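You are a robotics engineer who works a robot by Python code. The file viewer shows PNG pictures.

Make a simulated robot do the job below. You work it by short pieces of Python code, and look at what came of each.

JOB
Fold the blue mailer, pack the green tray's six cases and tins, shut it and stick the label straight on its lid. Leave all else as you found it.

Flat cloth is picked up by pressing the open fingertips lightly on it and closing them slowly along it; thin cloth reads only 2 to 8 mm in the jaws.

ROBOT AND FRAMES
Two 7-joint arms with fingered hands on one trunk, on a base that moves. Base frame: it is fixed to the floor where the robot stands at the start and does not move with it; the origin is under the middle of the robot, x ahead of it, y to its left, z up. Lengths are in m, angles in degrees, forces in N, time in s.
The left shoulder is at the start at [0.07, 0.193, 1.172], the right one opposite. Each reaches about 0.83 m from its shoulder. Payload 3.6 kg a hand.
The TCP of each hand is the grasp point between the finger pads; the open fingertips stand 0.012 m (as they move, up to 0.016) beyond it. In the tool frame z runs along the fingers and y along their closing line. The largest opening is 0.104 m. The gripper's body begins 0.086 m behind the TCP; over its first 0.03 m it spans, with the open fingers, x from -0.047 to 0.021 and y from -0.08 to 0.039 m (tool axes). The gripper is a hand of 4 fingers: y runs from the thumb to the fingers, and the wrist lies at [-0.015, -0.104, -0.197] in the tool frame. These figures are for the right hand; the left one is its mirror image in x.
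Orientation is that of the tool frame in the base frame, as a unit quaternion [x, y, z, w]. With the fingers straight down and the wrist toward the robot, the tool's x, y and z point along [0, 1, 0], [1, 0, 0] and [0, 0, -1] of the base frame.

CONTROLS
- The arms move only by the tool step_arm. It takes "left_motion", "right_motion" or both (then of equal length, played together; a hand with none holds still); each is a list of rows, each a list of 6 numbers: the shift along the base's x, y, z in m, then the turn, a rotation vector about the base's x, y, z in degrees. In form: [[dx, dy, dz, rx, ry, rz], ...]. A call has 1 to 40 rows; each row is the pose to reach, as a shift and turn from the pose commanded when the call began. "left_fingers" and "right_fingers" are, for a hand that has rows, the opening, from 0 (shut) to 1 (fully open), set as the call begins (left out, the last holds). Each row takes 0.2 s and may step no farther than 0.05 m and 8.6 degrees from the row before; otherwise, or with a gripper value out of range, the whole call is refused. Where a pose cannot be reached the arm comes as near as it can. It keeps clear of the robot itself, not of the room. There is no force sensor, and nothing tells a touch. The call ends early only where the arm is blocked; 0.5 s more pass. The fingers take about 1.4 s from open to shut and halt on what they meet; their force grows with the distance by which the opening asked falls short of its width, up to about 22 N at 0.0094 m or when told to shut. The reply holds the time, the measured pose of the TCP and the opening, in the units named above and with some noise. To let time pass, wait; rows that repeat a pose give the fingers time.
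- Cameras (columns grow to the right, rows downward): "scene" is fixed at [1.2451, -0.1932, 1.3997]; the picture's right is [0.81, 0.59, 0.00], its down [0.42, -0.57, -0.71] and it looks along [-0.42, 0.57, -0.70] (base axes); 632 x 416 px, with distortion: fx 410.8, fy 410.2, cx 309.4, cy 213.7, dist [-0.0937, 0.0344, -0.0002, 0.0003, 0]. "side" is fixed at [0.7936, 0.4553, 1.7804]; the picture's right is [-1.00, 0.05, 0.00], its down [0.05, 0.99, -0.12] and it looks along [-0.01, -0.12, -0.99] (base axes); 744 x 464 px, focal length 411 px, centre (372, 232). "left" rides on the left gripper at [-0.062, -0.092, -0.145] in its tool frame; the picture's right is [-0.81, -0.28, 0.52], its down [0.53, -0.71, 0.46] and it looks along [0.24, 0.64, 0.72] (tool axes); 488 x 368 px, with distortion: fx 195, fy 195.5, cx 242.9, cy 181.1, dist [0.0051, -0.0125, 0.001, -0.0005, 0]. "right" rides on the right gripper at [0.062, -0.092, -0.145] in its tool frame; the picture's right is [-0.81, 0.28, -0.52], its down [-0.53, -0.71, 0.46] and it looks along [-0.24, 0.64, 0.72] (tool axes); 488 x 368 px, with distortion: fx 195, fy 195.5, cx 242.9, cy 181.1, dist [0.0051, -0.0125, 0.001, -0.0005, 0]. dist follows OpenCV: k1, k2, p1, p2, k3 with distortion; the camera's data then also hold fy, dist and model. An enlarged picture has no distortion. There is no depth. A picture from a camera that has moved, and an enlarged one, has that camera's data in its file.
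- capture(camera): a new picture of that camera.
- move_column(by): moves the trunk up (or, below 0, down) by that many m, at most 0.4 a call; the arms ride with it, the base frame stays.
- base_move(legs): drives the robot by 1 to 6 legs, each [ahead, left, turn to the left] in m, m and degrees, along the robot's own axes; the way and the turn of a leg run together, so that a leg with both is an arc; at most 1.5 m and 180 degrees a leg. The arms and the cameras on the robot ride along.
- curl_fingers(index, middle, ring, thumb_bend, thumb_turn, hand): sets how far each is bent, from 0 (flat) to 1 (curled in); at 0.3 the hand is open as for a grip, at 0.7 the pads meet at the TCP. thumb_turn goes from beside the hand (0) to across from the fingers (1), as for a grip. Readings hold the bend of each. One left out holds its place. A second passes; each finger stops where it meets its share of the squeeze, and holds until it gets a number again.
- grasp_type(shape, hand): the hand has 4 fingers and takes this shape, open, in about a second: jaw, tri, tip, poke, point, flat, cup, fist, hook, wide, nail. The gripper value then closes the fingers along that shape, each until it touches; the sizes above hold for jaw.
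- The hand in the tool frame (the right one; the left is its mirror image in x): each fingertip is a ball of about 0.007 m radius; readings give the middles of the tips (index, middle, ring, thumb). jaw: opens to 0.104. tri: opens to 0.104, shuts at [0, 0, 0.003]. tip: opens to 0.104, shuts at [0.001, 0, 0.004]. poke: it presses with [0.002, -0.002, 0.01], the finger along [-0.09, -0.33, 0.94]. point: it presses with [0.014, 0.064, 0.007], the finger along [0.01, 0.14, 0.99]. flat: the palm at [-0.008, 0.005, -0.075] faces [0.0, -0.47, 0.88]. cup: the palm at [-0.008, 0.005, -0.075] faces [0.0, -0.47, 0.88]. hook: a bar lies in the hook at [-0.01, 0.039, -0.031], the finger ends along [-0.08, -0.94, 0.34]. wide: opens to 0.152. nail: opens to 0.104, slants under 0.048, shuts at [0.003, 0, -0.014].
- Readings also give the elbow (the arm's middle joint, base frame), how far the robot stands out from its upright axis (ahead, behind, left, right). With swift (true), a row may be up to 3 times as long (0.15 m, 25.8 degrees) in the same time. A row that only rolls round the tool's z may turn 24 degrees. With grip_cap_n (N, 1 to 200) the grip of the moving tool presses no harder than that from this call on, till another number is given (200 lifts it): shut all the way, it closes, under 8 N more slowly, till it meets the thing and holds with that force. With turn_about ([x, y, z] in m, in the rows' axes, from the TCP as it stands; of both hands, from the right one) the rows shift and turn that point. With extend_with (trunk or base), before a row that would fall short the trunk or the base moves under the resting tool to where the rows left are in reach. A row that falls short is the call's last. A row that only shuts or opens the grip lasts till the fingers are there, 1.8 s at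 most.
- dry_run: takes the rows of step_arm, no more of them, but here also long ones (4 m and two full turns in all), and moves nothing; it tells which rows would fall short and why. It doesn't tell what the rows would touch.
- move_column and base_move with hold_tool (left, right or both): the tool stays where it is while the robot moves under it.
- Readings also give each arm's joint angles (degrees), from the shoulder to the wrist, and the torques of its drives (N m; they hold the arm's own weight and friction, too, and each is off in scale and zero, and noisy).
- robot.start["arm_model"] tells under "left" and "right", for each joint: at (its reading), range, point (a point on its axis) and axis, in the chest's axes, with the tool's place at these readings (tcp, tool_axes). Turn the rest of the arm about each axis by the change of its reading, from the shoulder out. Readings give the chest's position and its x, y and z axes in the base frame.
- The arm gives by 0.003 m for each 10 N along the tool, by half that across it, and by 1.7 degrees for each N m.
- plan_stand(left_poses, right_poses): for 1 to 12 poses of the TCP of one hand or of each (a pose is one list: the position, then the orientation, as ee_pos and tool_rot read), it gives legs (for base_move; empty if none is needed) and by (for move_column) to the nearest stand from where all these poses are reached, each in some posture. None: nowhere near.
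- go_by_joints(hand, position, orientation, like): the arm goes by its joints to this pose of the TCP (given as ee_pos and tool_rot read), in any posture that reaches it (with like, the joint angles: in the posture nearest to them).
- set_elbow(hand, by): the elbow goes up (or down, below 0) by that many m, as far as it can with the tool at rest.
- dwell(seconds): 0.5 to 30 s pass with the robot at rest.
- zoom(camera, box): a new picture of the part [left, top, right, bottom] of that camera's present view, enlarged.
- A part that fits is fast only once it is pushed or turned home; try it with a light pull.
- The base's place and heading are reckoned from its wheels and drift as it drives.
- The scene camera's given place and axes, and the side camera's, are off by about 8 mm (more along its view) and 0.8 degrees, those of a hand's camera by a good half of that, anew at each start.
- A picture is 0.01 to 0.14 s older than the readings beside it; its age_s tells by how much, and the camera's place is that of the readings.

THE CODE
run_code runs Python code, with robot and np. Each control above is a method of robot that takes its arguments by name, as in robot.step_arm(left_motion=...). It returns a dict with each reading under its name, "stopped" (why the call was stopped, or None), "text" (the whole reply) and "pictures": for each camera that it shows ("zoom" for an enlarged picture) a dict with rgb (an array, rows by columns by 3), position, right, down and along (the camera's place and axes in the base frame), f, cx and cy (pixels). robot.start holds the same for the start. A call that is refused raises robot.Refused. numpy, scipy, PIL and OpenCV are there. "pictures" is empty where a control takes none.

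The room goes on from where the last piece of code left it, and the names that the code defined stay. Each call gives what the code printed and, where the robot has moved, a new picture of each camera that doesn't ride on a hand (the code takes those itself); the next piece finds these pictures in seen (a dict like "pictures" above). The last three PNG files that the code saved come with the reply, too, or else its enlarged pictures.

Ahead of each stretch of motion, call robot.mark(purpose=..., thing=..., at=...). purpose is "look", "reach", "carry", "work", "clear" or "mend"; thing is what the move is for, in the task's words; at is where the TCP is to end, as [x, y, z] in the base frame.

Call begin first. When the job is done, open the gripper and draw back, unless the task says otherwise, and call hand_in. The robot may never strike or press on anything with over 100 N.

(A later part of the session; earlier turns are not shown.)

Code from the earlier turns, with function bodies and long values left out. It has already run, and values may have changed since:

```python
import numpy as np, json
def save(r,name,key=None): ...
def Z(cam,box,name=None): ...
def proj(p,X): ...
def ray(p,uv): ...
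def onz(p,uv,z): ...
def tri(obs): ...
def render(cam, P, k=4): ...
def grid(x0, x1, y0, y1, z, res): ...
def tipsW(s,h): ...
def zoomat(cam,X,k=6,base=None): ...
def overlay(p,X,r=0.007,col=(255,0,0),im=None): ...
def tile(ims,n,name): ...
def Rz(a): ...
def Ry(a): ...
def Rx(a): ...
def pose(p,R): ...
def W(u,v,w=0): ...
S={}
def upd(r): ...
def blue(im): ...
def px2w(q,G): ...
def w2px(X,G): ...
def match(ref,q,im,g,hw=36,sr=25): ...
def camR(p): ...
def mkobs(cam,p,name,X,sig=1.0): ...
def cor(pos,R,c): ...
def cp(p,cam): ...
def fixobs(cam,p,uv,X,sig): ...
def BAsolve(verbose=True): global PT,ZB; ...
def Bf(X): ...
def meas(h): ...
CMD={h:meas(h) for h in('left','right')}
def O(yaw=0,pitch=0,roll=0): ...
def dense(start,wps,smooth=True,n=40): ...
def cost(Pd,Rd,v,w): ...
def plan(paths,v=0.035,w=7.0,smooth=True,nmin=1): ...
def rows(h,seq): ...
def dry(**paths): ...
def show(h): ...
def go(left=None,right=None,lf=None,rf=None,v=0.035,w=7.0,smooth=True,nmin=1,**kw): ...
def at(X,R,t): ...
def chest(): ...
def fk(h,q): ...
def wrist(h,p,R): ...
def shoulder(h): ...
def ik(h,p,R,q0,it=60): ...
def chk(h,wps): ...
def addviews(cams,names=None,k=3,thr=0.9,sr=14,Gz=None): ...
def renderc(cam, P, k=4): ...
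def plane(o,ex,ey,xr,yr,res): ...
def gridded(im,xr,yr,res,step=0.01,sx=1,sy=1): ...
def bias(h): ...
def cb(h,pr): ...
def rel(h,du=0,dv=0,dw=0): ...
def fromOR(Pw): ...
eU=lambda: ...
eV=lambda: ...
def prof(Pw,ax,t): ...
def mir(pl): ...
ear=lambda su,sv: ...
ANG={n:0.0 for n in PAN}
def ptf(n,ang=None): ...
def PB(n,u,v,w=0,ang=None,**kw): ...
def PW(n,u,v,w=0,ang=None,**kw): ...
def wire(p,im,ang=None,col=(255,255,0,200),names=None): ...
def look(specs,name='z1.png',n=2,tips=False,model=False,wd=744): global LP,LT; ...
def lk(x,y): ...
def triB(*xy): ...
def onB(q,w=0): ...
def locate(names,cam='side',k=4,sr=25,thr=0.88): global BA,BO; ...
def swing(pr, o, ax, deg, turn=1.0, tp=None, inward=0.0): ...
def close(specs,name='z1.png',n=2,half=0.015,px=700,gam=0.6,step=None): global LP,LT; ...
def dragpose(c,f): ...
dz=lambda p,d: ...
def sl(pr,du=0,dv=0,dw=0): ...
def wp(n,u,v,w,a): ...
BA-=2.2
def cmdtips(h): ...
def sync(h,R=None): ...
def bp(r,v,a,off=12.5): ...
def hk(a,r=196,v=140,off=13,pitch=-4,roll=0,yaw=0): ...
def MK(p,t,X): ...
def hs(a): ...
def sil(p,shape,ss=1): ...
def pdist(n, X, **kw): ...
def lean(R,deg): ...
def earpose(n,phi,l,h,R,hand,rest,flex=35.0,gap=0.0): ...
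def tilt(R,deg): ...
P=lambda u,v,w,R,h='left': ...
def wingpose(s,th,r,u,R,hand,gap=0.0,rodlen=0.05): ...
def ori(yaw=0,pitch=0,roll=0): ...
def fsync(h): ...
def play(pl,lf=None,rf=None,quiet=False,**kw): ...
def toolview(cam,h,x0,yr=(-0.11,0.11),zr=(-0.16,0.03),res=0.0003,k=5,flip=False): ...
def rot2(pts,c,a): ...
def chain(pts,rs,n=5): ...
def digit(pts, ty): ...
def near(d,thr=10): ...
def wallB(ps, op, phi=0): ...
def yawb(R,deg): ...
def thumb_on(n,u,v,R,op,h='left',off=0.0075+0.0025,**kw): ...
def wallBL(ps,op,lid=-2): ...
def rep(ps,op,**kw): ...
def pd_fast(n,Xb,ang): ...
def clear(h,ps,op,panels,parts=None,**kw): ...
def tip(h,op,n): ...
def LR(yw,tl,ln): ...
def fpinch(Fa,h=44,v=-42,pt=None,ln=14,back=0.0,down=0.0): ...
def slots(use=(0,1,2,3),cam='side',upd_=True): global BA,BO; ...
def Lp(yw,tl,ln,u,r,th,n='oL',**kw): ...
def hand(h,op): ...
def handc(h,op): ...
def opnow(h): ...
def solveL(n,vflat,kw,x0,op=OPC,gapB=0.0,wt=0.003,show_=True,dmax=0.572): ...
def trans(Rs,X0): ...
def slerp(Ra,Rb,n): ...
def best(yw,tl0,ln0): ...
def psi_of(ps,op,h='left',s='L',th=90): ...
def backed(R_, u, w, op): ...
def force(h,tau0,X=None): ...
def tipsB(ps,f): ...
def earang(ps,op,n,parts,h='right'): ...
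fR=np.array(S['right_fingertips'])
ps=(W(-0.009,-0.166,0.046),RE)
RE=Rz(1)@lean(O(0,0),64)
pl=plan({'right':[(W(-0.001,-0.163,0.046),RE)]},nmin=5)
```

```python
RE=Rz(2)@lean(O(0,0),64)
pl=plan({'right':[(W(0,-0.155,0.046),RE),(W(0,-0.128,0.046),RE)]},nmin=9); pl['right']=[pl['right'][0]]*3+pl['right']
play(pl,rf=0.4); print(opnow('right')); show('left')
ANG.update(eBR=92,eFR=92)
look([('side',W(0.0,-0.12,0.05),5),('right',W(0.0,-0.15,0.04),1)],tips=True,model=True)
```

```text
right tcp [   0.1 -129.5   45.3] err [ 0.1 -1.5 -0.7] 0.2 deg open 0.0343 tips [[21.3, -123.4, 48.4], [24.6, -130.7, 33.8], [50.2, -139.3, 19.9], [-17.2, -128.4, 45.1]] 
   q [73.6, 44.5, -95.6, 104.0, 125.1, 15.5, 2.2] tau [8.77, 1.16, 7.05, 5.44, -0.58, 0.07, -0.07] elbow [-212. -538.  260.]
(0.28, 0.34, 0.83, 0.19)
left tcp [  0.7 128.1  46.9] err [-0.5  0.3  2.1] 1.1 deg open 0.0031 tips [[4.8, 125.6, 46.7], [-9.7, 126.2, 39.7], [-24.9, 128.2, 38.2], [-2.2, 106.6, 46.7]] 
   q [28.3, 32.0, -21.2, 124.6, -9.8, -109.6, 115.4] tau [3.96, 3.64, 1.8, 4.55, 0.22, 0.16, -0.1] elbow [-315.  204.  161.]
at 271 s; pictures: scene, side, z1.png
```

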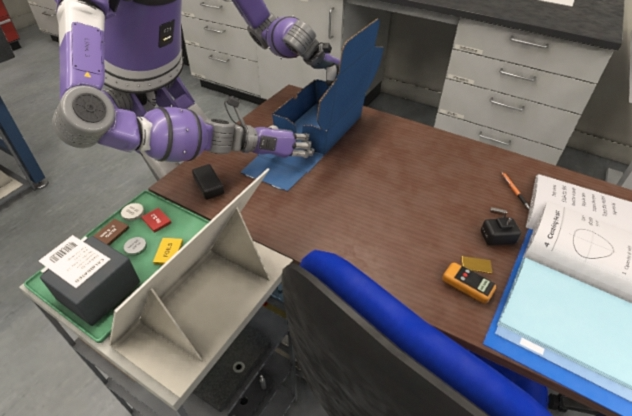

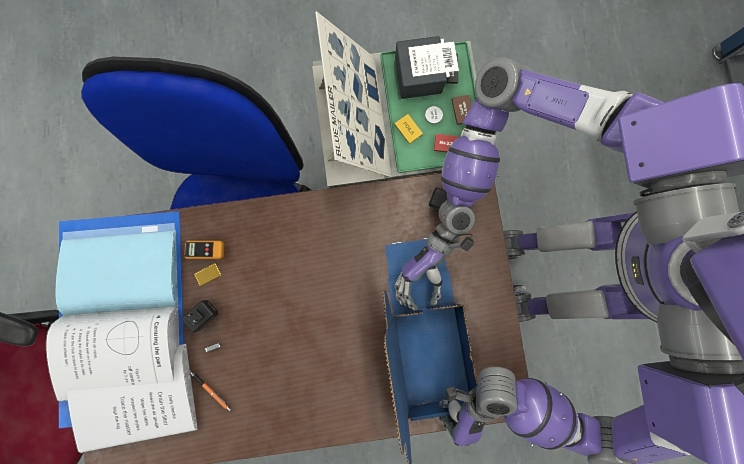

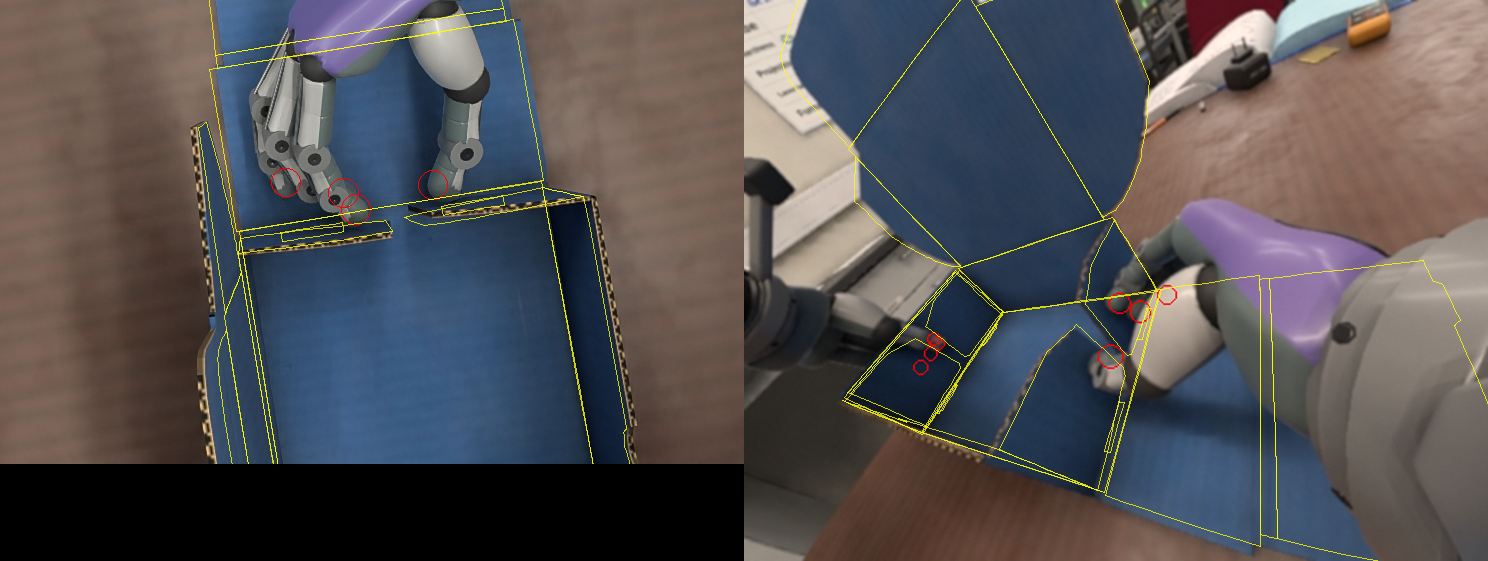

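```python
pl=plan({'right':[(W(0,-0.092,0.046),RE)]},nmin=5); pl['right']=[CMD['right']]*2+pl['right']
play(pl,rf=0.52); print(opnow('right')); show('left')
ANG.update(eBR=130,eFR=130,F=86,B=86)
look([('side',W(0.0,-0.1,0.05),5),('right',W(0.0,-0.15,0.04),1)],tips=True,model=True)
```

```text
right tcp [ -0.4 -91.1  45.7] err [-0.4  0.9 -0.3] 0.2 deg open 0.0508 tips [[31.4, -83.7, 48.8], [32.6, -90.6, 33.8], [34.5, -100.4, 20.8], [-32.9, -90.4, 45.2]] 
   q [77.2, 38.8, -100.6, 103.3, 132.2, 20.8, -2.4] tau [10.6, 0.49, 6.45, 5.76, -0.48, 0.27, -0.13] elbow [-190. -519.  256.]
(0.48, 0.5, 0.53, 0.48)
left tcp [  1.  128.5  46. ] err [-0.3  0.7  1.2] 1.1 deg open 0.004 tips [[3.6, 127.7, 45.1], [-9.0, 127.6, 39.4], [-24.7, 128.7, 37.3], [-1.6, 108.4, 45.4]] 
   q [28.3, 31.9, -21.3, 124.5, -9.9, -109.4, 115.5] tau [4.29, 3.9, 2.15, 4.8, 0.05, -0.24, -0.1] elbow [-316.  203.  158.]
at 274 s; pictures: scene, side, z1.png
```

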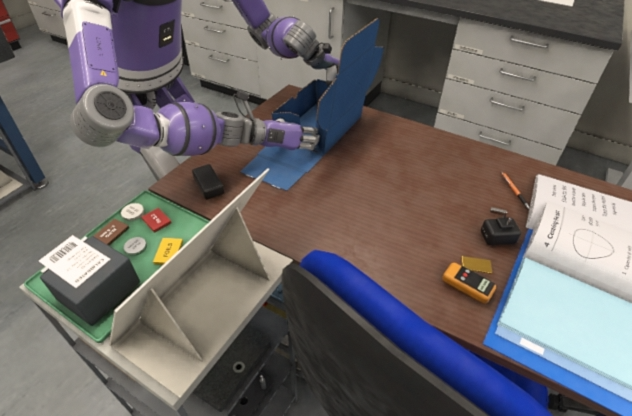

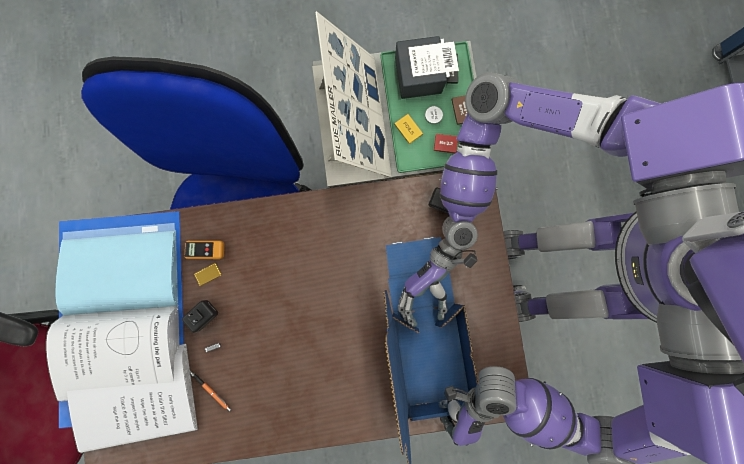

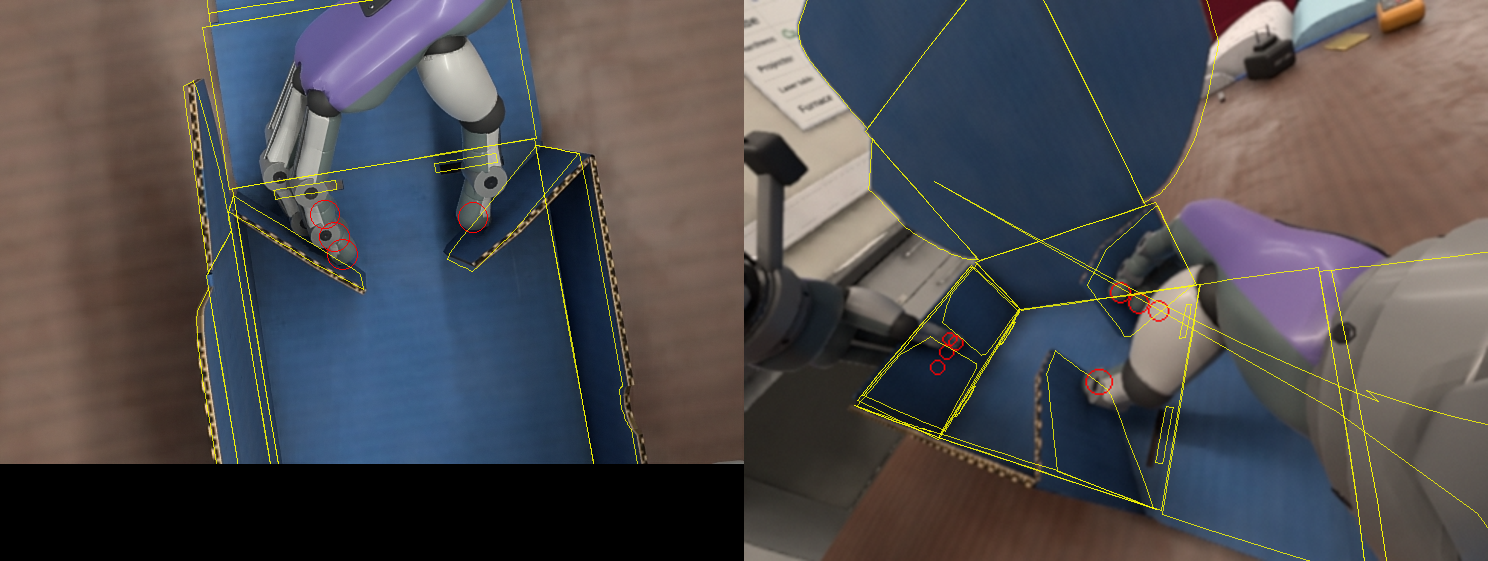

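```python
play({'right':[(W(0,-0.088,0.046),RE)]*3},rf=0.7); print(opnow('right')); show('left')
ANG.update(eBR=140,eFR=140)
look([('side',W(0.0,-0.1,0.05),5),('left',W(0.0,0.1,0.04),1.3)],tips=True,model=True)
```

```text
right tcp [ -0.5 -88.4  47.2] err [-0.5 -0.4  1.2] 0.2 deg open 0.0743 tips [[44.6, -81.1, 51.5], [43.1, -88.2, 35.7], [43.6, -97.9, 21.5], [-46.8, -87.4, 46.1]] 
   q [77.6, 38.1, -101.1, 103.2, 133.1, 21.5, -2.9] tau [10.45, 1.18, 6.68, 5.62, -0.6, 0.16, -0.12] elbow [-187. -512.  257.]
(0.74, 0.7, 0.71, 0.75)
left tcp [  1.1 128.4  45.8] err [-0.2  0.6  1. ] 0.9 deg open 0.0034 tips [[4.3, 127.2, 44.9], [-8.1, 127.3, 39.2], [-24.6, 129.2, 36.9], [-1.0, 107.5, 44.5]] 
   q [28.3, 31.9, -21.3, 124.4, -9.9, -109.5, 115.5] tau [4.2, 4.12, 2.02, 4.98, 0.06, -0.02, -0.1] elbow [-316.  203.  158.]
at 275 s; pictures: scene, side, z1.png
```

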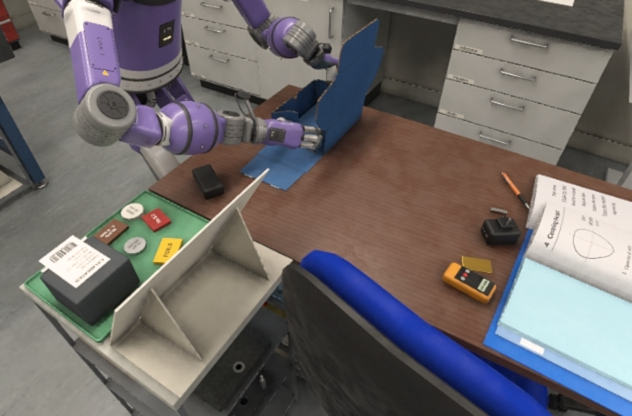

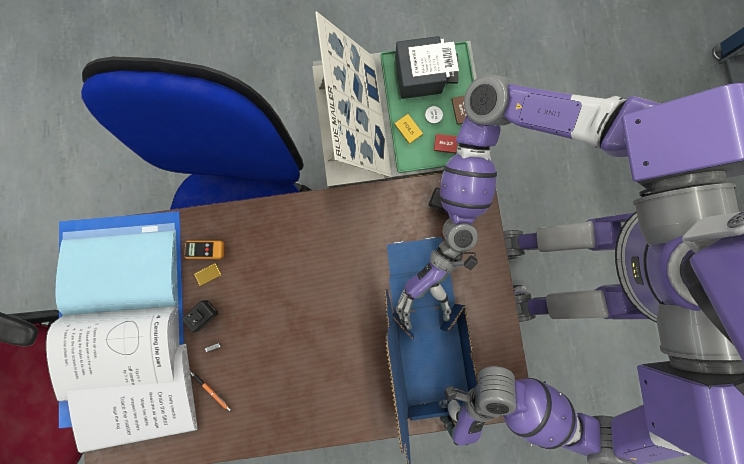

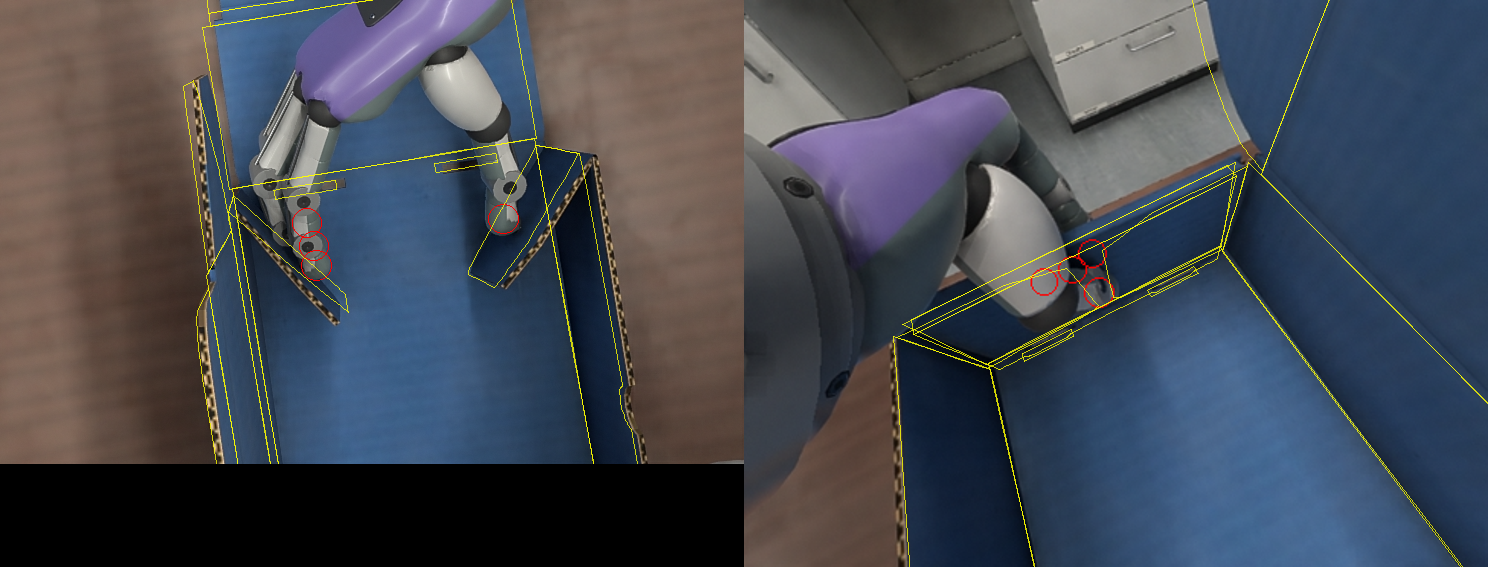

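```python
play({'right':[(W(-0.001,-0.082,0.046),RE)]*4},rf=1.0); print(opnow('right')); show('left')
ANG.update(eBR=163,eFR=163); slots(use=(2,3),upd_=False)
look([('side',W(0.0,-0.1,0.05),5),('left',W(0.04,0.11,0.0),4),('right',W(0.0,0.11,0.03),4),('left',W(-0.04,0.11,0.0),4)],tips=True,model=False)
```

```text
right tcp [ -2.3 -82.5  45.4] err [-1.3 -0.5 -0.6] 0.2 deg open 0.0959 tips [[55.8, -75.2, 49.6], [58.5, -81.6, 34.2], [58.2, -93.2, 20.5], [-65.0, -84.3, 46.0]] 
   q [77.9, 37.3, -101.8, 103.4, 134.1, 22.5, -3.6] tau [10.73, 1.62, 7.11, 5.4, -0.67, 0.21, -0.06] elbow [-182. -511.  256.]
(0.99, 1.04, 1.02, 1.06)
left tcp [  0.5 128.3  45.6] err [-0.7  0.5  0.8] 0.9 deg open 0.0033 tips [[6.9, 126.4, 44.8], [-9.1, 126.4, 39.3], [-25.8, 128.5, 37.7], [-1.5, 107.4, 44.3]] 
   q [28.3, 31.9, -21.4, 124.4, -9.9, -109.5, 115.5] tau [4.56, 4.33, 2.53, 5.22, -0.18, 0.09, -0.04] elbow [-316.  203.  158.]
too few slots 0
at 278 s; pictures: scene, side, z1.png
```

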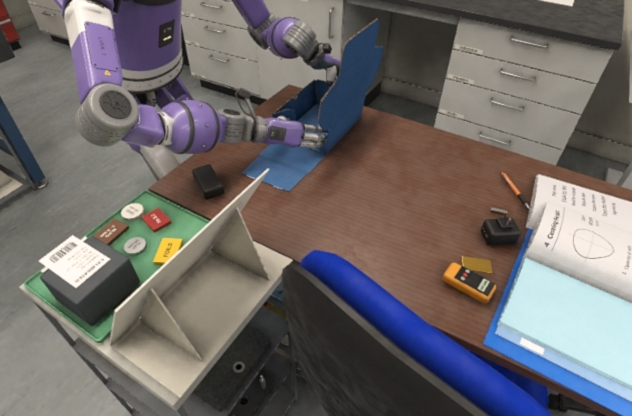

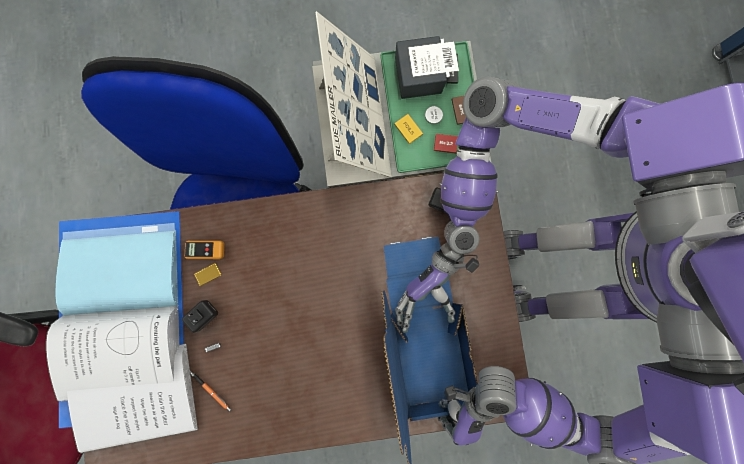

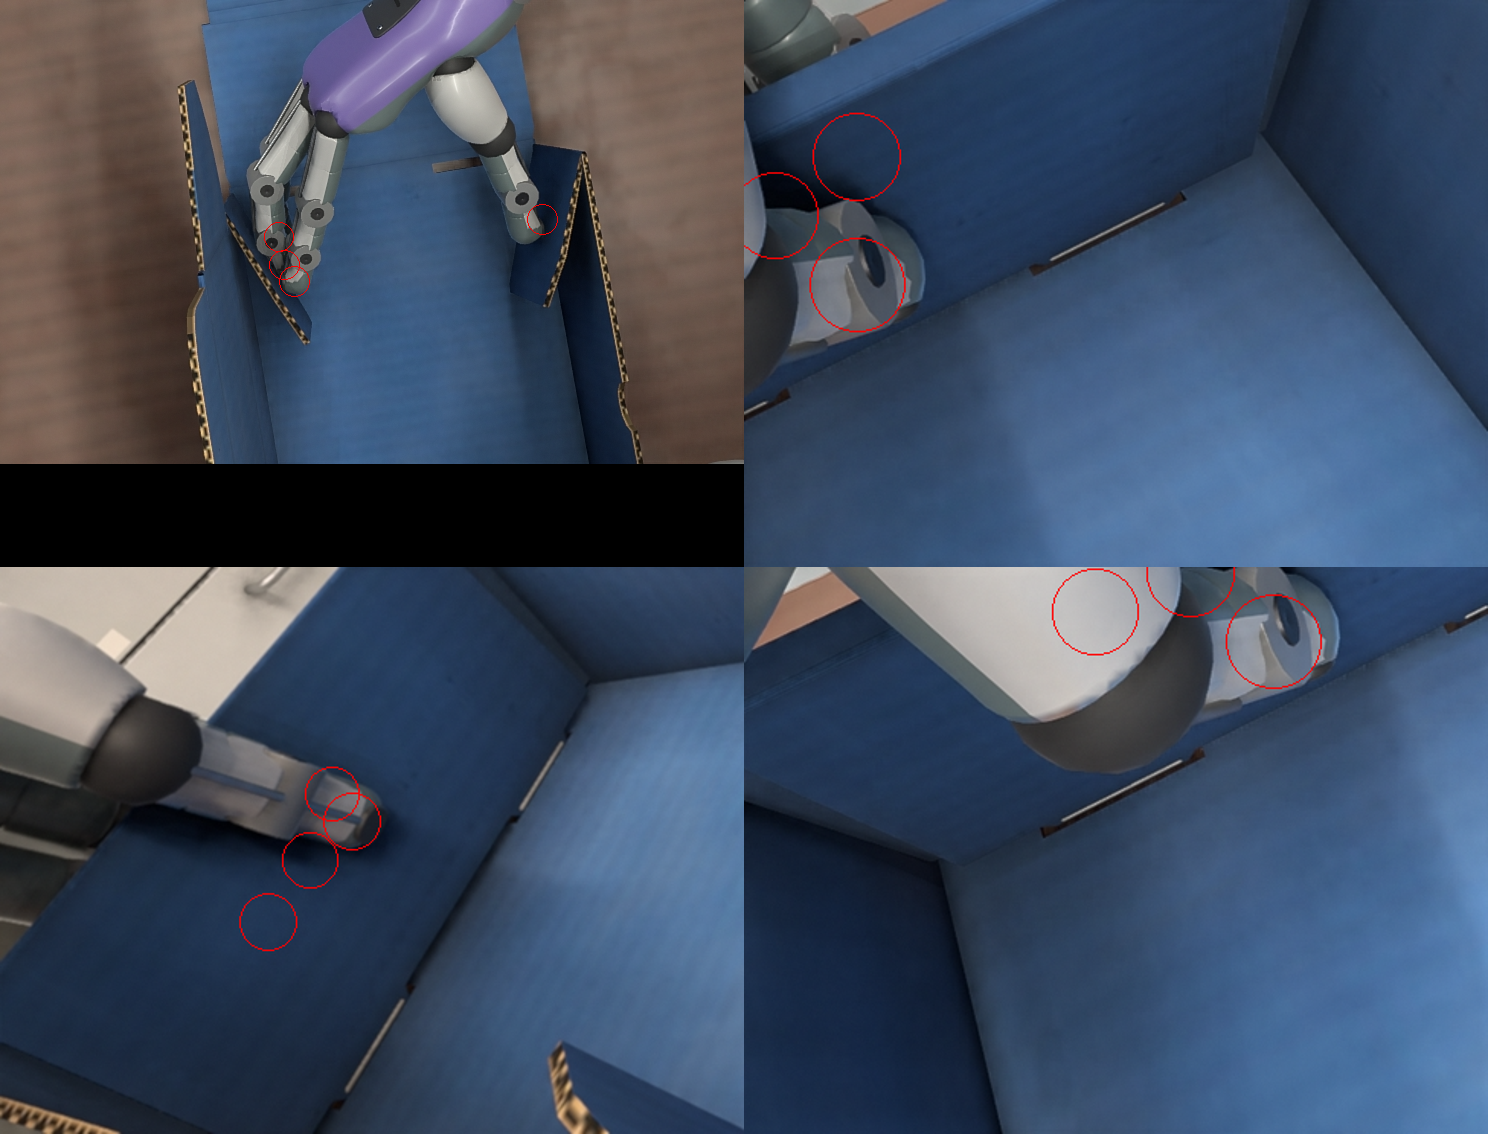

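```python
RU=lean(O(0,0),48); OPR=0.6
def Rat(u,v,w,R_,n='index',op=None): return at(W(u/1000,v/1000,w/1000),R_,tip('right',OPR if op is None else op,n))
preU=Rat(36,-303,36,RU)
print(near(clear('right',preU,OPR,['desk','iR']),20))
pthR=[(W(0,-0.13,0.048),RE),(W(0,-0.2,0.052),lean(O(0,0),56)),Rat(36,-285,50,RU),preU]
chk('right',pthR)
pl=plan({'right':pthR},v=0.03); t=robot.dry_run(right_motion=rows('right',pl['right']))['text']; print(t[:60])
MK('reach',"blue mailer: right side wall",preU)
play(pl,rf=OPR)
slots(use=(2,3)); ANG.update(eBR=82,eFR=82,F=86,B=86)
look([('side',W(0.0,-0.15,0.05),3.5),('scene',W(0.0,-0.2,0.04),4),('right',W(0.0,-0.2,0.04),1)],tips=True,model=True)
```

```text
{'middle/desk': 18.9, 'ring/desk': 9.3}
right [  -0. -130.   48.] d 0.416 q [ 73.  45. -95. 104. 124.  15.   3.] e 0.0000 elbow [-215. -543.  259.] wrist [ -98. -317.  121.]
right [  -0. -200.   52.] d 0.392 q [  84.   55. -105.  110.  134.   16.   -5.] e 0.0001 elbow [-224. -582.  310.] wrist [-104. -372.  150.]
right [  -2. -294.   50.] d 0.391 q [  87.   67. -106.  110.  131.    7.   -7.] e 0.0000 elbow [-265. -617.  347.] wrist [-106. -450.  171.]
right [  -2. -312.   36.] d 0.406 q [ 71.  68. -88. 107. 122.   1.  -2.] e 0.0002 elbow [-289. -618.  325.] wrist [-106. -468.  157.]
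every row is in reach
right fingertips at the last pose, as 
right tcp [  -3.1 -311.6   36.8] err [-0.9  0.3  0.8] 0.3 deg open 0.063 tips [[34.5, -304.9, 38.3], [35.7, -316.5, 25.4], [35.5, -330.3, 15.5], [-42.5, -309.5, 34.9]] 
   q [72.8, 67.9, -89.8, 107.3, 122.3, 1.6, -2.1] tau [7.68, 6.54, 6.99, 4.43, -0.35, 0.34, -0.04] elbow [-287. -613.  326.]
too few slots 0
at 283 s; pictures: scene, side, z1.png
```

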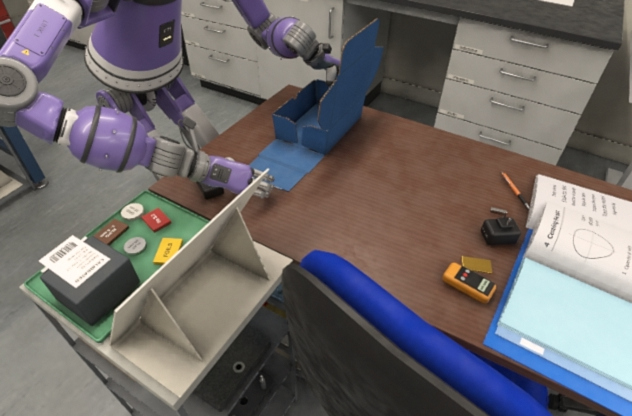

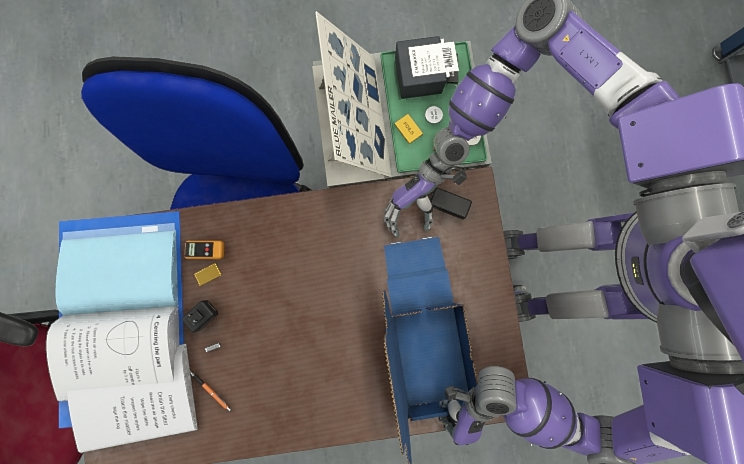

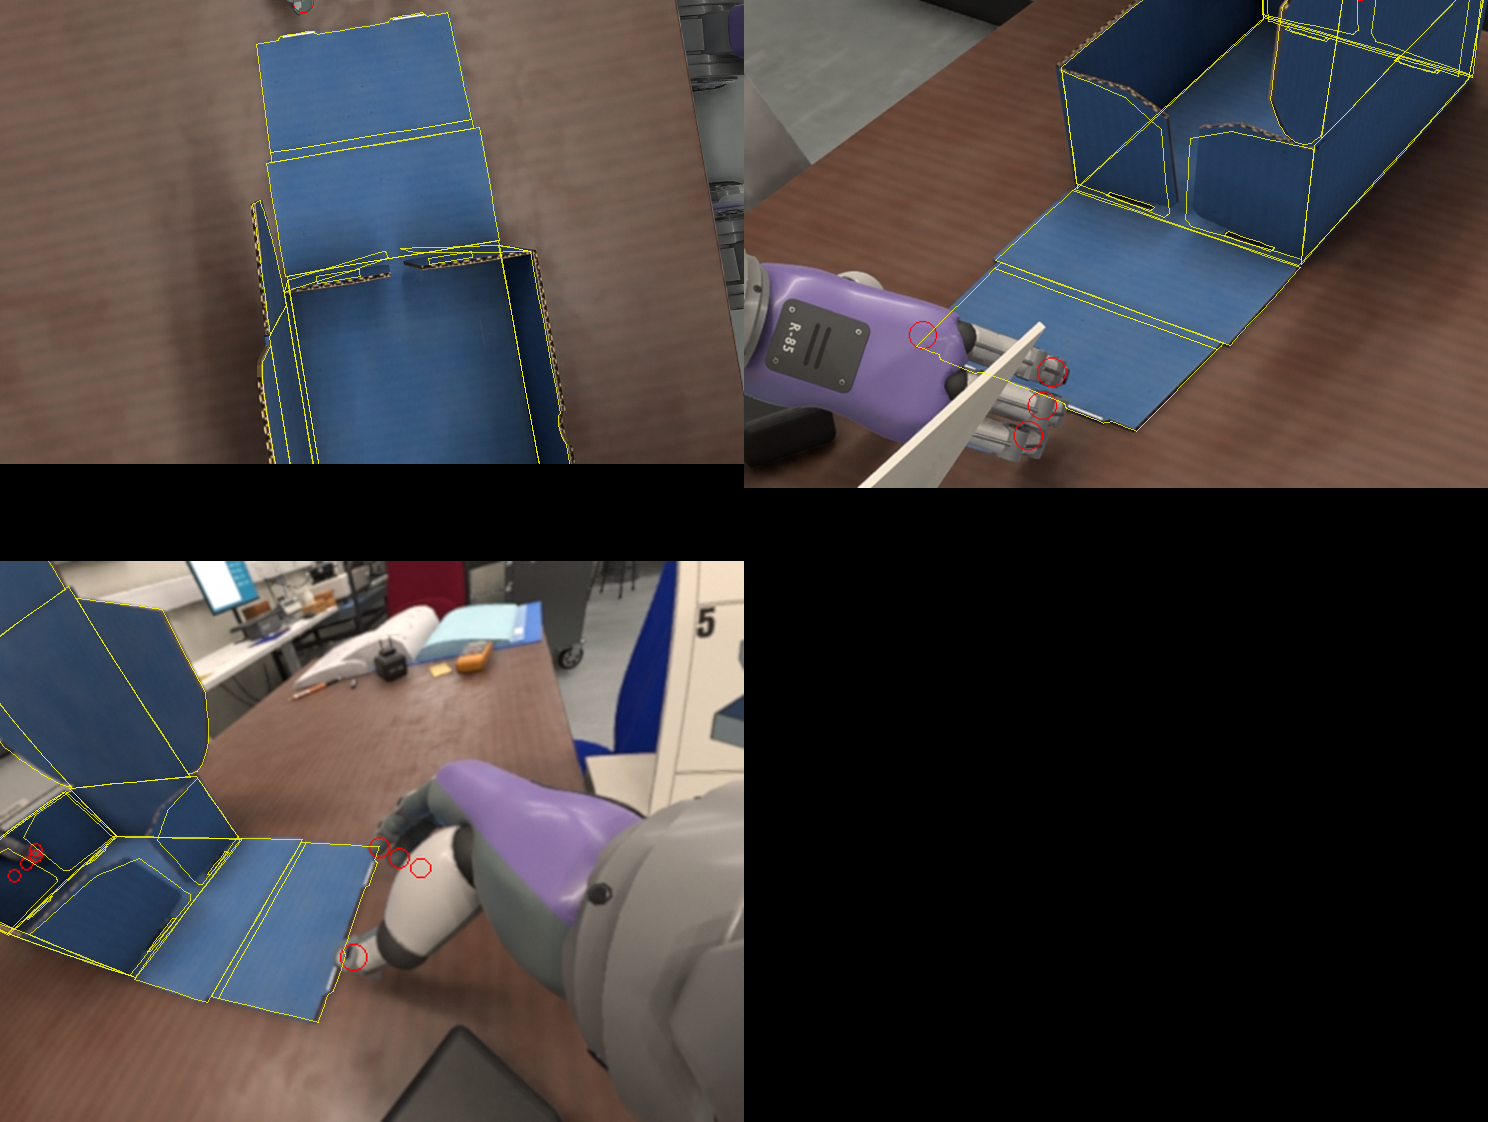

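```python
ANG.update(eBR=94,eFR=94)
L0=CMD['left']; lo=W(0,0.1205,-0.0025)
MK('reach',"blue mailer: tip it to get under the right side wall",Rat(36,-268,34,RU))
go(left=[swing(L0,lo,eU(),-4.5),swing(L0,lo,eU(),-9)],w=3.5)
look([('scene',W(0.0,-0.2,0.04),4),('right',W(0.0,-0.2,0.04),1)],tips=True,model=False)
```

```text
left tcp [  2.2 134.7  43.9] err [ 0.9 -0.4  0.8] 0.9 deg open 0.0038 tips [[5.3, 130.9, 43.2], [-7.6, 131.4, 37.5], [-23.7, 134.2, 35.8], [-2.3, 112.4, 47.0]] 
   q [24.5, 32.6, -12.2, 125.4, 0.7, -104.1, 114.6] tau [4.04, 5.48, 2.57, 4.92, -0.37, -0.19, 0.01] elbow [-331.  213.  165.]
at 284 s; pictures: scene, side, z1.png
```

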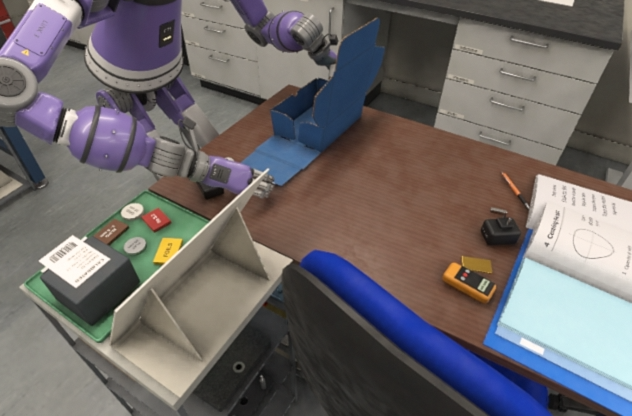

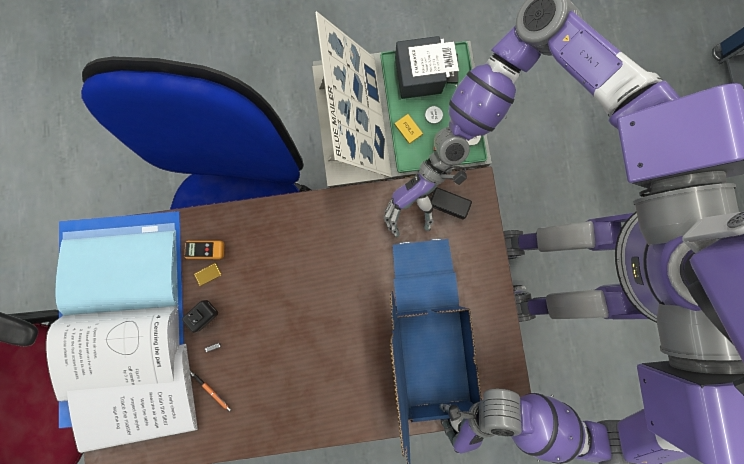

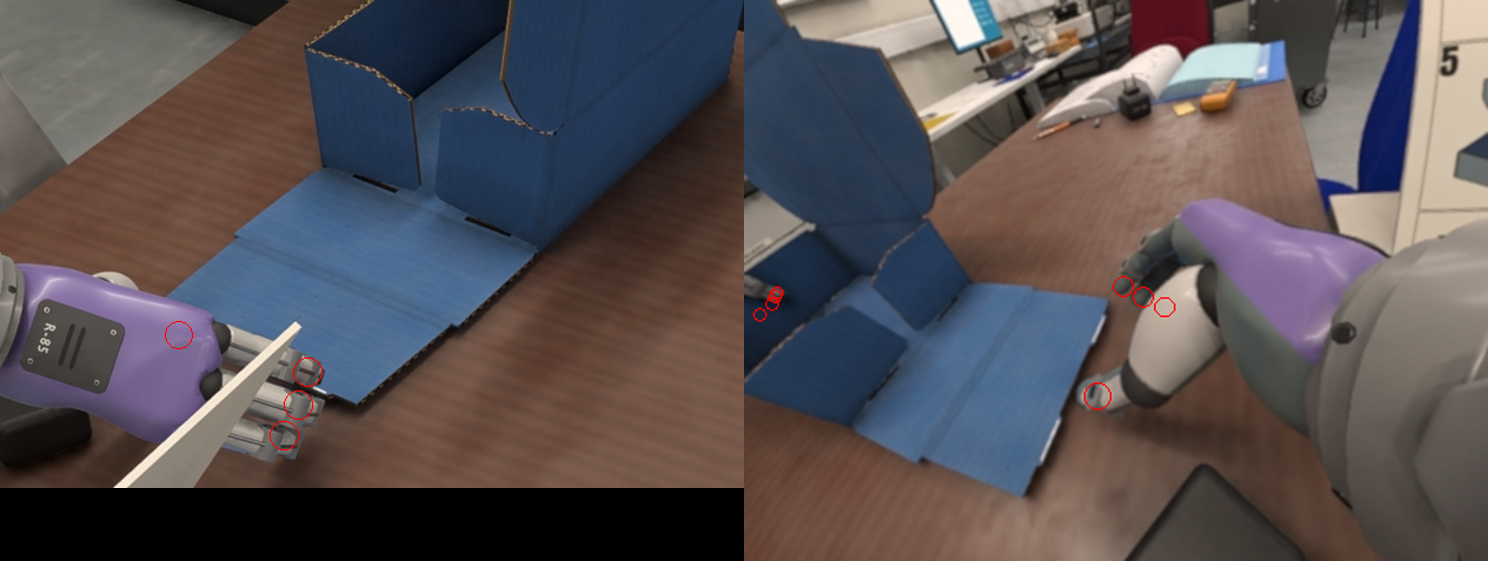

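```python
print('back outer',triB((360,402),(1108,298)))
print('back crease',triB((537,247),(972,283)))
print('front crease',triB((324,167),(853,428)))
print('front mid',triB((235,235),(918,459)))
print('back mid',triB((457,326),(1033,287)))
```

```text
back outer (array([  48.4, -279.5,    7. ]), array([0.9, 0.9]))
back crease (array([  62.5, -113.9,    5.9]), array([0.4, 0.4]))
front crease (array([ -89. , -105.1,    3.9]), array([0.3, 0.3]))
front mid (array([ -92.7, -191.4,    8.1]), array([1.3, 1.3]))
back mid (array([  58.9, -197.3,    5.7]), array([1.5, 1.5]))
at 284 s; pictures: none, as the robot has not moved
```

```python
go(left=[swing(L0,lo,eU(),-13.5),swing(L0,lo,eU(),-18)],w=3.5)
look([('scene',W(0.0,-0.2,0.04),4),('right',W(0.0,-0.2,0.04),1)],tips=True,model=False)
```

```text
left tcp [  2.2 142.1  41.4] err [0.9 0.  1.2] 0.8 deg open 0.0036 tips [[5.3, 138.2, 41.3], [-8.8, 139.4, 36.0], [-23.4, 139.4, 32.2], [-2.4, 120.5, 48.0]] 
   q [21.2, 33.4, -3.6, 124.7, 12.2, -98.3, 113.6] tau [3.02, 5.43, 2.56, 4.61, -0.03, -0.25, -0.08] elbow [-347.  220.  167.]
at 285 s; pictures: scene, side, z1.png
```

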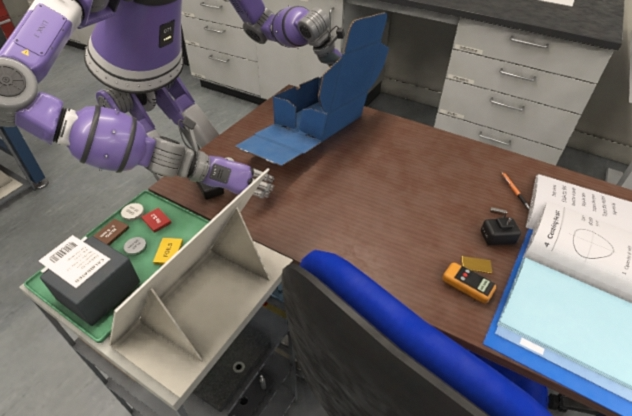

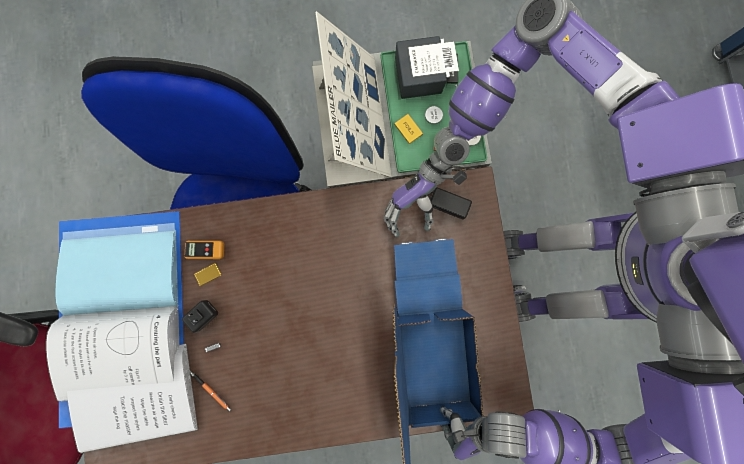

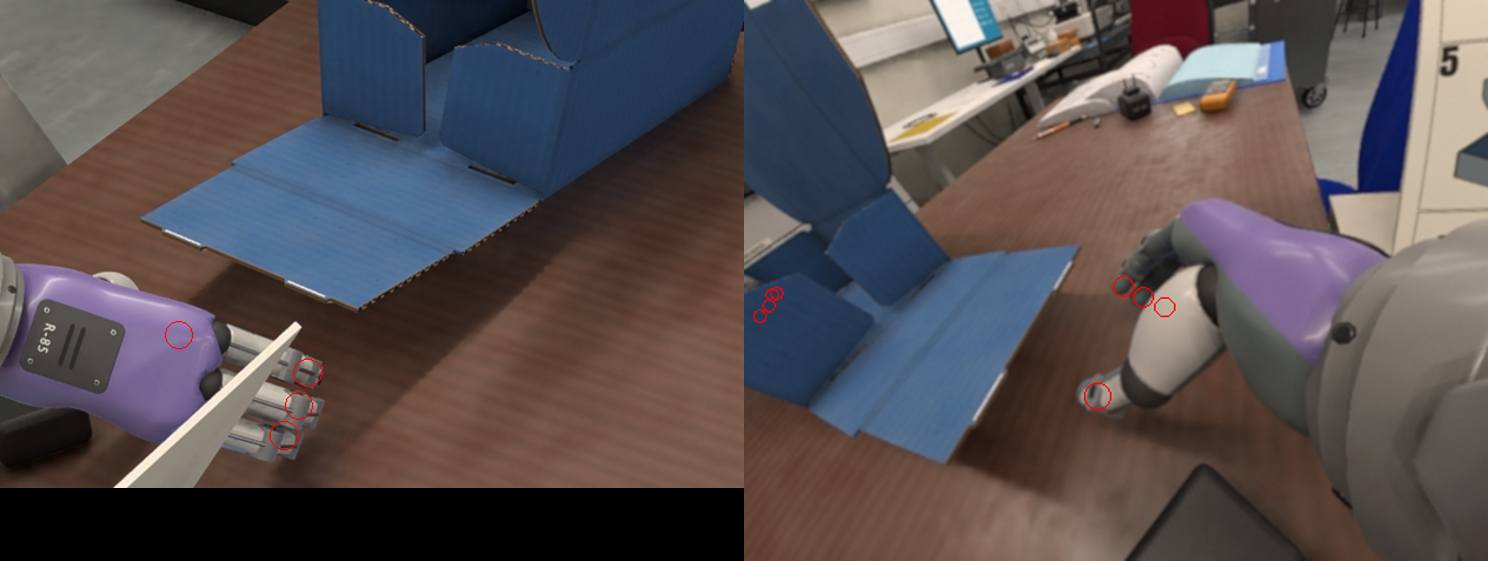

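```python
bo=triB((358,306),(1078,246)); fo_=triB((142,218),(946,461)); bc=triB((540,199),(950,259)); fc=triB((323,116),(810,407))
print(bo,fo_,bc,fc)
```

```text
(array([  46.8, -274.3,   65.4]), array([0.7, 0.7])) (array([ -91.6, -268.6,   66.9]), array([0.9, 0.9])) (array([  63. , -112.3,   39.8]), array([1.9, 1.9])) (array([ -88.1, -103.8,   39.6]), array([0.2, 0.2]))
at 285 s; pictures: none, as the robot has not moved
```

```python
BO=W(-0.0067,0.0066); BA-=2.8
RPAN=['oR','sR','iR']
def push(n,u,vflat,R_,op,kw,h='right',pt='index',parts=('index','middle','ring','thumb'),gap=0.0,pans=RPAN):
    for off in np.arange(45,5,-0.25):
        ps=at(PW(n,u,vflat,-2.5-off,**kw),R_,tip(h,op,pt)); d=clear(h,ps,op,pans,parts,**kw); k=min(d,key=d.get)
        if d[k]<gap: break
    return ps,k
def Rr(spin,ln): return lean(O(spin,0),ln)
OPR=0.62; RS=[]
for th,r,u,spin,ln in ((19,153,38,0,48),(32,152,38,0,48),(46,150,34,10,48),(60,147,26,35,48),(75,143,17,62,47),(88,142,11,88,46)):
    kw=dict(oR=th,sR=0,iR=0); ps,k=push('oR',u,-118-r,Rr(spin,ln),OPR,kw); RS.append(ps)
    print(th,k,[(Bf(ps[0]+ps[1]@tip('right',OPR,t))*1000).round().tolist() for t in ('index','ring','thumb')],near(clear('right',ps,OPR,['desk','dR','lid']),12))
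RT=[]
for psi,r,ln in ((8,56,46),(30,56,45),(52,56,42),(74,56,38),(92,55,33)):
    kw=dict(oR=90,sR=psi/2,iR=psi/2); ps,k=push('iR',10,-205.6-r,Rr(90,ln),OPR,kw,parts=('index','middle','ring')); RT.append(ps)
    print('psi',psi,k,[(Bf(ps[0]+ps[1]@tip('right',OPR,t))*1000).round().tolist() for t in ('index','ring','thumb')],near(clear('right',ps,OPR,['desk','dR','lid']+RPAN,**kw),12))
chk('right',RS+RT)
```

```text
19 ('index', 'iR') [[38.0, -268.0, 32.0], [38.0, -294.0, 10.0], [-41.0, -274.0, 29.0]] {'ring/desk': 5.8}
32 ('index', 'iR') [[38.0, -253.0, 69.0], [38.0, -279.0, 47.0], [-41.0, -259.0, 66.0]] {}
46 ('index', 'iR') [[34.0, -229.0, 101.0], [40.0, -254.0, 79.0], [-43.0, -243.0, 87.0]] {}
60 ('index', 'iR') [[26.0, -199.0, 122.0], [45.0, -220.0, 104.0], [-35.0, -234.0, 86.0]] {}
75 ('index', 'iR') [[17.0, -163.0, 135.0], [47.0, -177.0, 126.0], [-15.0, -214.0, 83.0]] {}
88 ('index', 'iR') [[11.0, -131.0, 141.0], [44.0, -135.0, 142.0], [14.0, -187.0, 85.0]] {}
psi 8 ('middle', 'iR') [[10.0, -118.0, 143.0], [43.0, -121.0, 146.0], [16.0, -174.0, 88.0]] {'index/iR': -0.2, 'middle/iR': -0.2, 'ring/iR': 3.0}
psi 30 ('index', 'iR') [[10.0, -96.0, 139.0], [44.0, -98.0, 142.0], [16.0, -153.0, 84.0]] {'index/iR': -0.0, 'middle/iR': 0.0, 'ring/iR': 3.9}
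psi 52 ('index', 'iR') [[10.0, -76.0, 127.0], [43.0, -79.0, 130.0], [16.0, -136.0, 75.0]] {'thumb/oR': 9.2, 'thumb/sR': 9.8, 'index/iR': -0.0, 'middle/iR': -0.0, 'ring/iR': 4.0}
psi 74 ('middle', 'iR') [[10.0, -63.0, 109.0], [44.0, -65.0, 112.0], [16.0, -126.0, 62.0]] {'thumb/oR': -1.0, 'thumb/sR': 9.0, 'index/iR': 0.0, 'middle/iR': -0.0, 'ring/iR': 3.7}
psi 92 ('middle', 'iR') [[10.0, -58.0, 91.0], [44.0, -60.0, 94.0], [16.0, -125.0, 49.0]] {'thumb/oR': -1.6, 'index/iR': -0.3, 'middle/iR': -0.3, 'ring/iR': 3.0}
right [  -1. -277.   32.] d 0.378 q [  88.   63. -112.  114.  135.   18.  -10.] e 0.0000 elbow [-216. -627.  338.] wrist [-105. -434.  153.]
right [  -1. -262.   69.] d 0.349 q [  98.   64. -120.  121.  148.   22.  -19.] e 0.0000 elbow [-205. -629.  363.] wrist [-105. -419.  190.]
right [  -4. -242.   96.] d 0.340 q [  98.   64. -117.  123.  141.   20.  -20.] e 0.0000 elbow [-205. -629.  363.] wrist [-103. -410.  203.]
right [  -3. -222.  106.] d 0.371 q [ 83.  63. -98. 115.  70.  11.  26.] e 0.0001 elbow [-218. -625.  330.] wrist [ -79. -416.  185.]
right [   4. -193.  112.] d 0.412 q [  99.   53. -116.  105.   41.   28.   39.] e 0.0001 elbow [-160. -595.  351.] wrist [ -32. -405.  174.]
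right [  16. -163.  117.] d 0.455 q [ 105.   42. -121.   93.   26.   42.   38.] e 0.0000 elbow [-113. -552.  362.] wrist [  27. -377.  178.]
right [  16. -150.  119.] d 0.456 q [ 106.   40. -120.   93.   26.   41.   38.] e 0.0000 elbow [-107. -544.  361.] wrist [  31. -364.  181.]
right [  16. -128.  116.] d 0.456 q [ 105.   38. -120.   93.   27.   38.   37.] e 0.0000 elbow [ -99. -531.  357.] wrist [  31. -341.  182.]
right [  16. -110.  106.] d 0.457 q [ 105.   34. -120.   92.   27.   33.   38.] e 0.0000 elbow [ -90. -516.  356.] wrist [  31. -319.  182.]
right [ 16. -97.  90.] d 0.460 q [ 106.   31. -121.   92.   27.   29.   39.] e 0.0000 elbow [ -82. -502.  357.] wrist [  31. -301.  181.]
right [ 16. -94.  75.] d 0.460 q [ 108.   29. -124.   92.   27.   25.   41.] e 0.0000 elbow [ -74. -490.  364.] wrist [  31. -289.  183.]
at 285 s; pictures: none, as the robot has not moved
```

```python
def segd(X,a,b):
    a=np.array(a);b=np.array(b); t=np.clip((X-a)@(b-a)/((b-a)@(b-a)),0,1); return np.linalg.norm(X-a-t*(b-a))
BRD=([0.73,0.19,0.75],[0.86,0.208,0.96])
print([round(segd(wrist('right',*p_),*BRD)-0.05,3) for p_ in RS], BO,BA)
MK('reach',"blue mailer: right side wall",RS[0])
go(right=[sl(RS[0],0,-0.015,0.0),RS[0]],v=0.02)
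go(left=[swing(L0,lo,eU(),-15.5)],w=3)
look([('scene',W(0.0,-0.2,0.04),4),('right',W(0.0,-0.2,0.04),1)],tips=True,model=False)
```

```text
[np.float64(0.149), np.float64(0.17), np.float64(0.178), np.float64(0.147), np.float64(0.107), np.float64(0.081)] [0.6657 0.6585 0.7419] 3.5858880272970595
right tcp [  -2.2 -276.4   33.1] err [-1.   0.8  0.7] 0.6 deg open 0.063 tips [[35.4, -269.6, 34.2], [36.4, -281.2, 21.4], [36.2, -295.1, 11.6], [-41.6, -274.3, 31.6]] 
   q [86.8, 63.7, -111.4, 114.3, 137.6, 18.2, -12.8] tau [8.03, 4.75, 6.58, 4.18, -0.59, 0.15, -0.03] elbow [-216. -626.  336.]
left tcp [  1.1 133.3  41. ] err [-0.9 -0.5 -0.1] 1.1 deg open 0.0017 tips [[9.3, 131.0, 42.2], [-7.1, 129.2, 36.0], [-25.0, 129.9, 33.3], [-0.8, 109.6, 46.9]] 
   q [22.8, 33.4, -6.1, 124.6, 9.7, -100.9, 113.8] tau [4.7, 4.75, 2.64, 4.67, -0.1, 0.36, 0.0] elbow [-346.  194.  165.]
at 287 s; pictures: scene, side, z1.png
```

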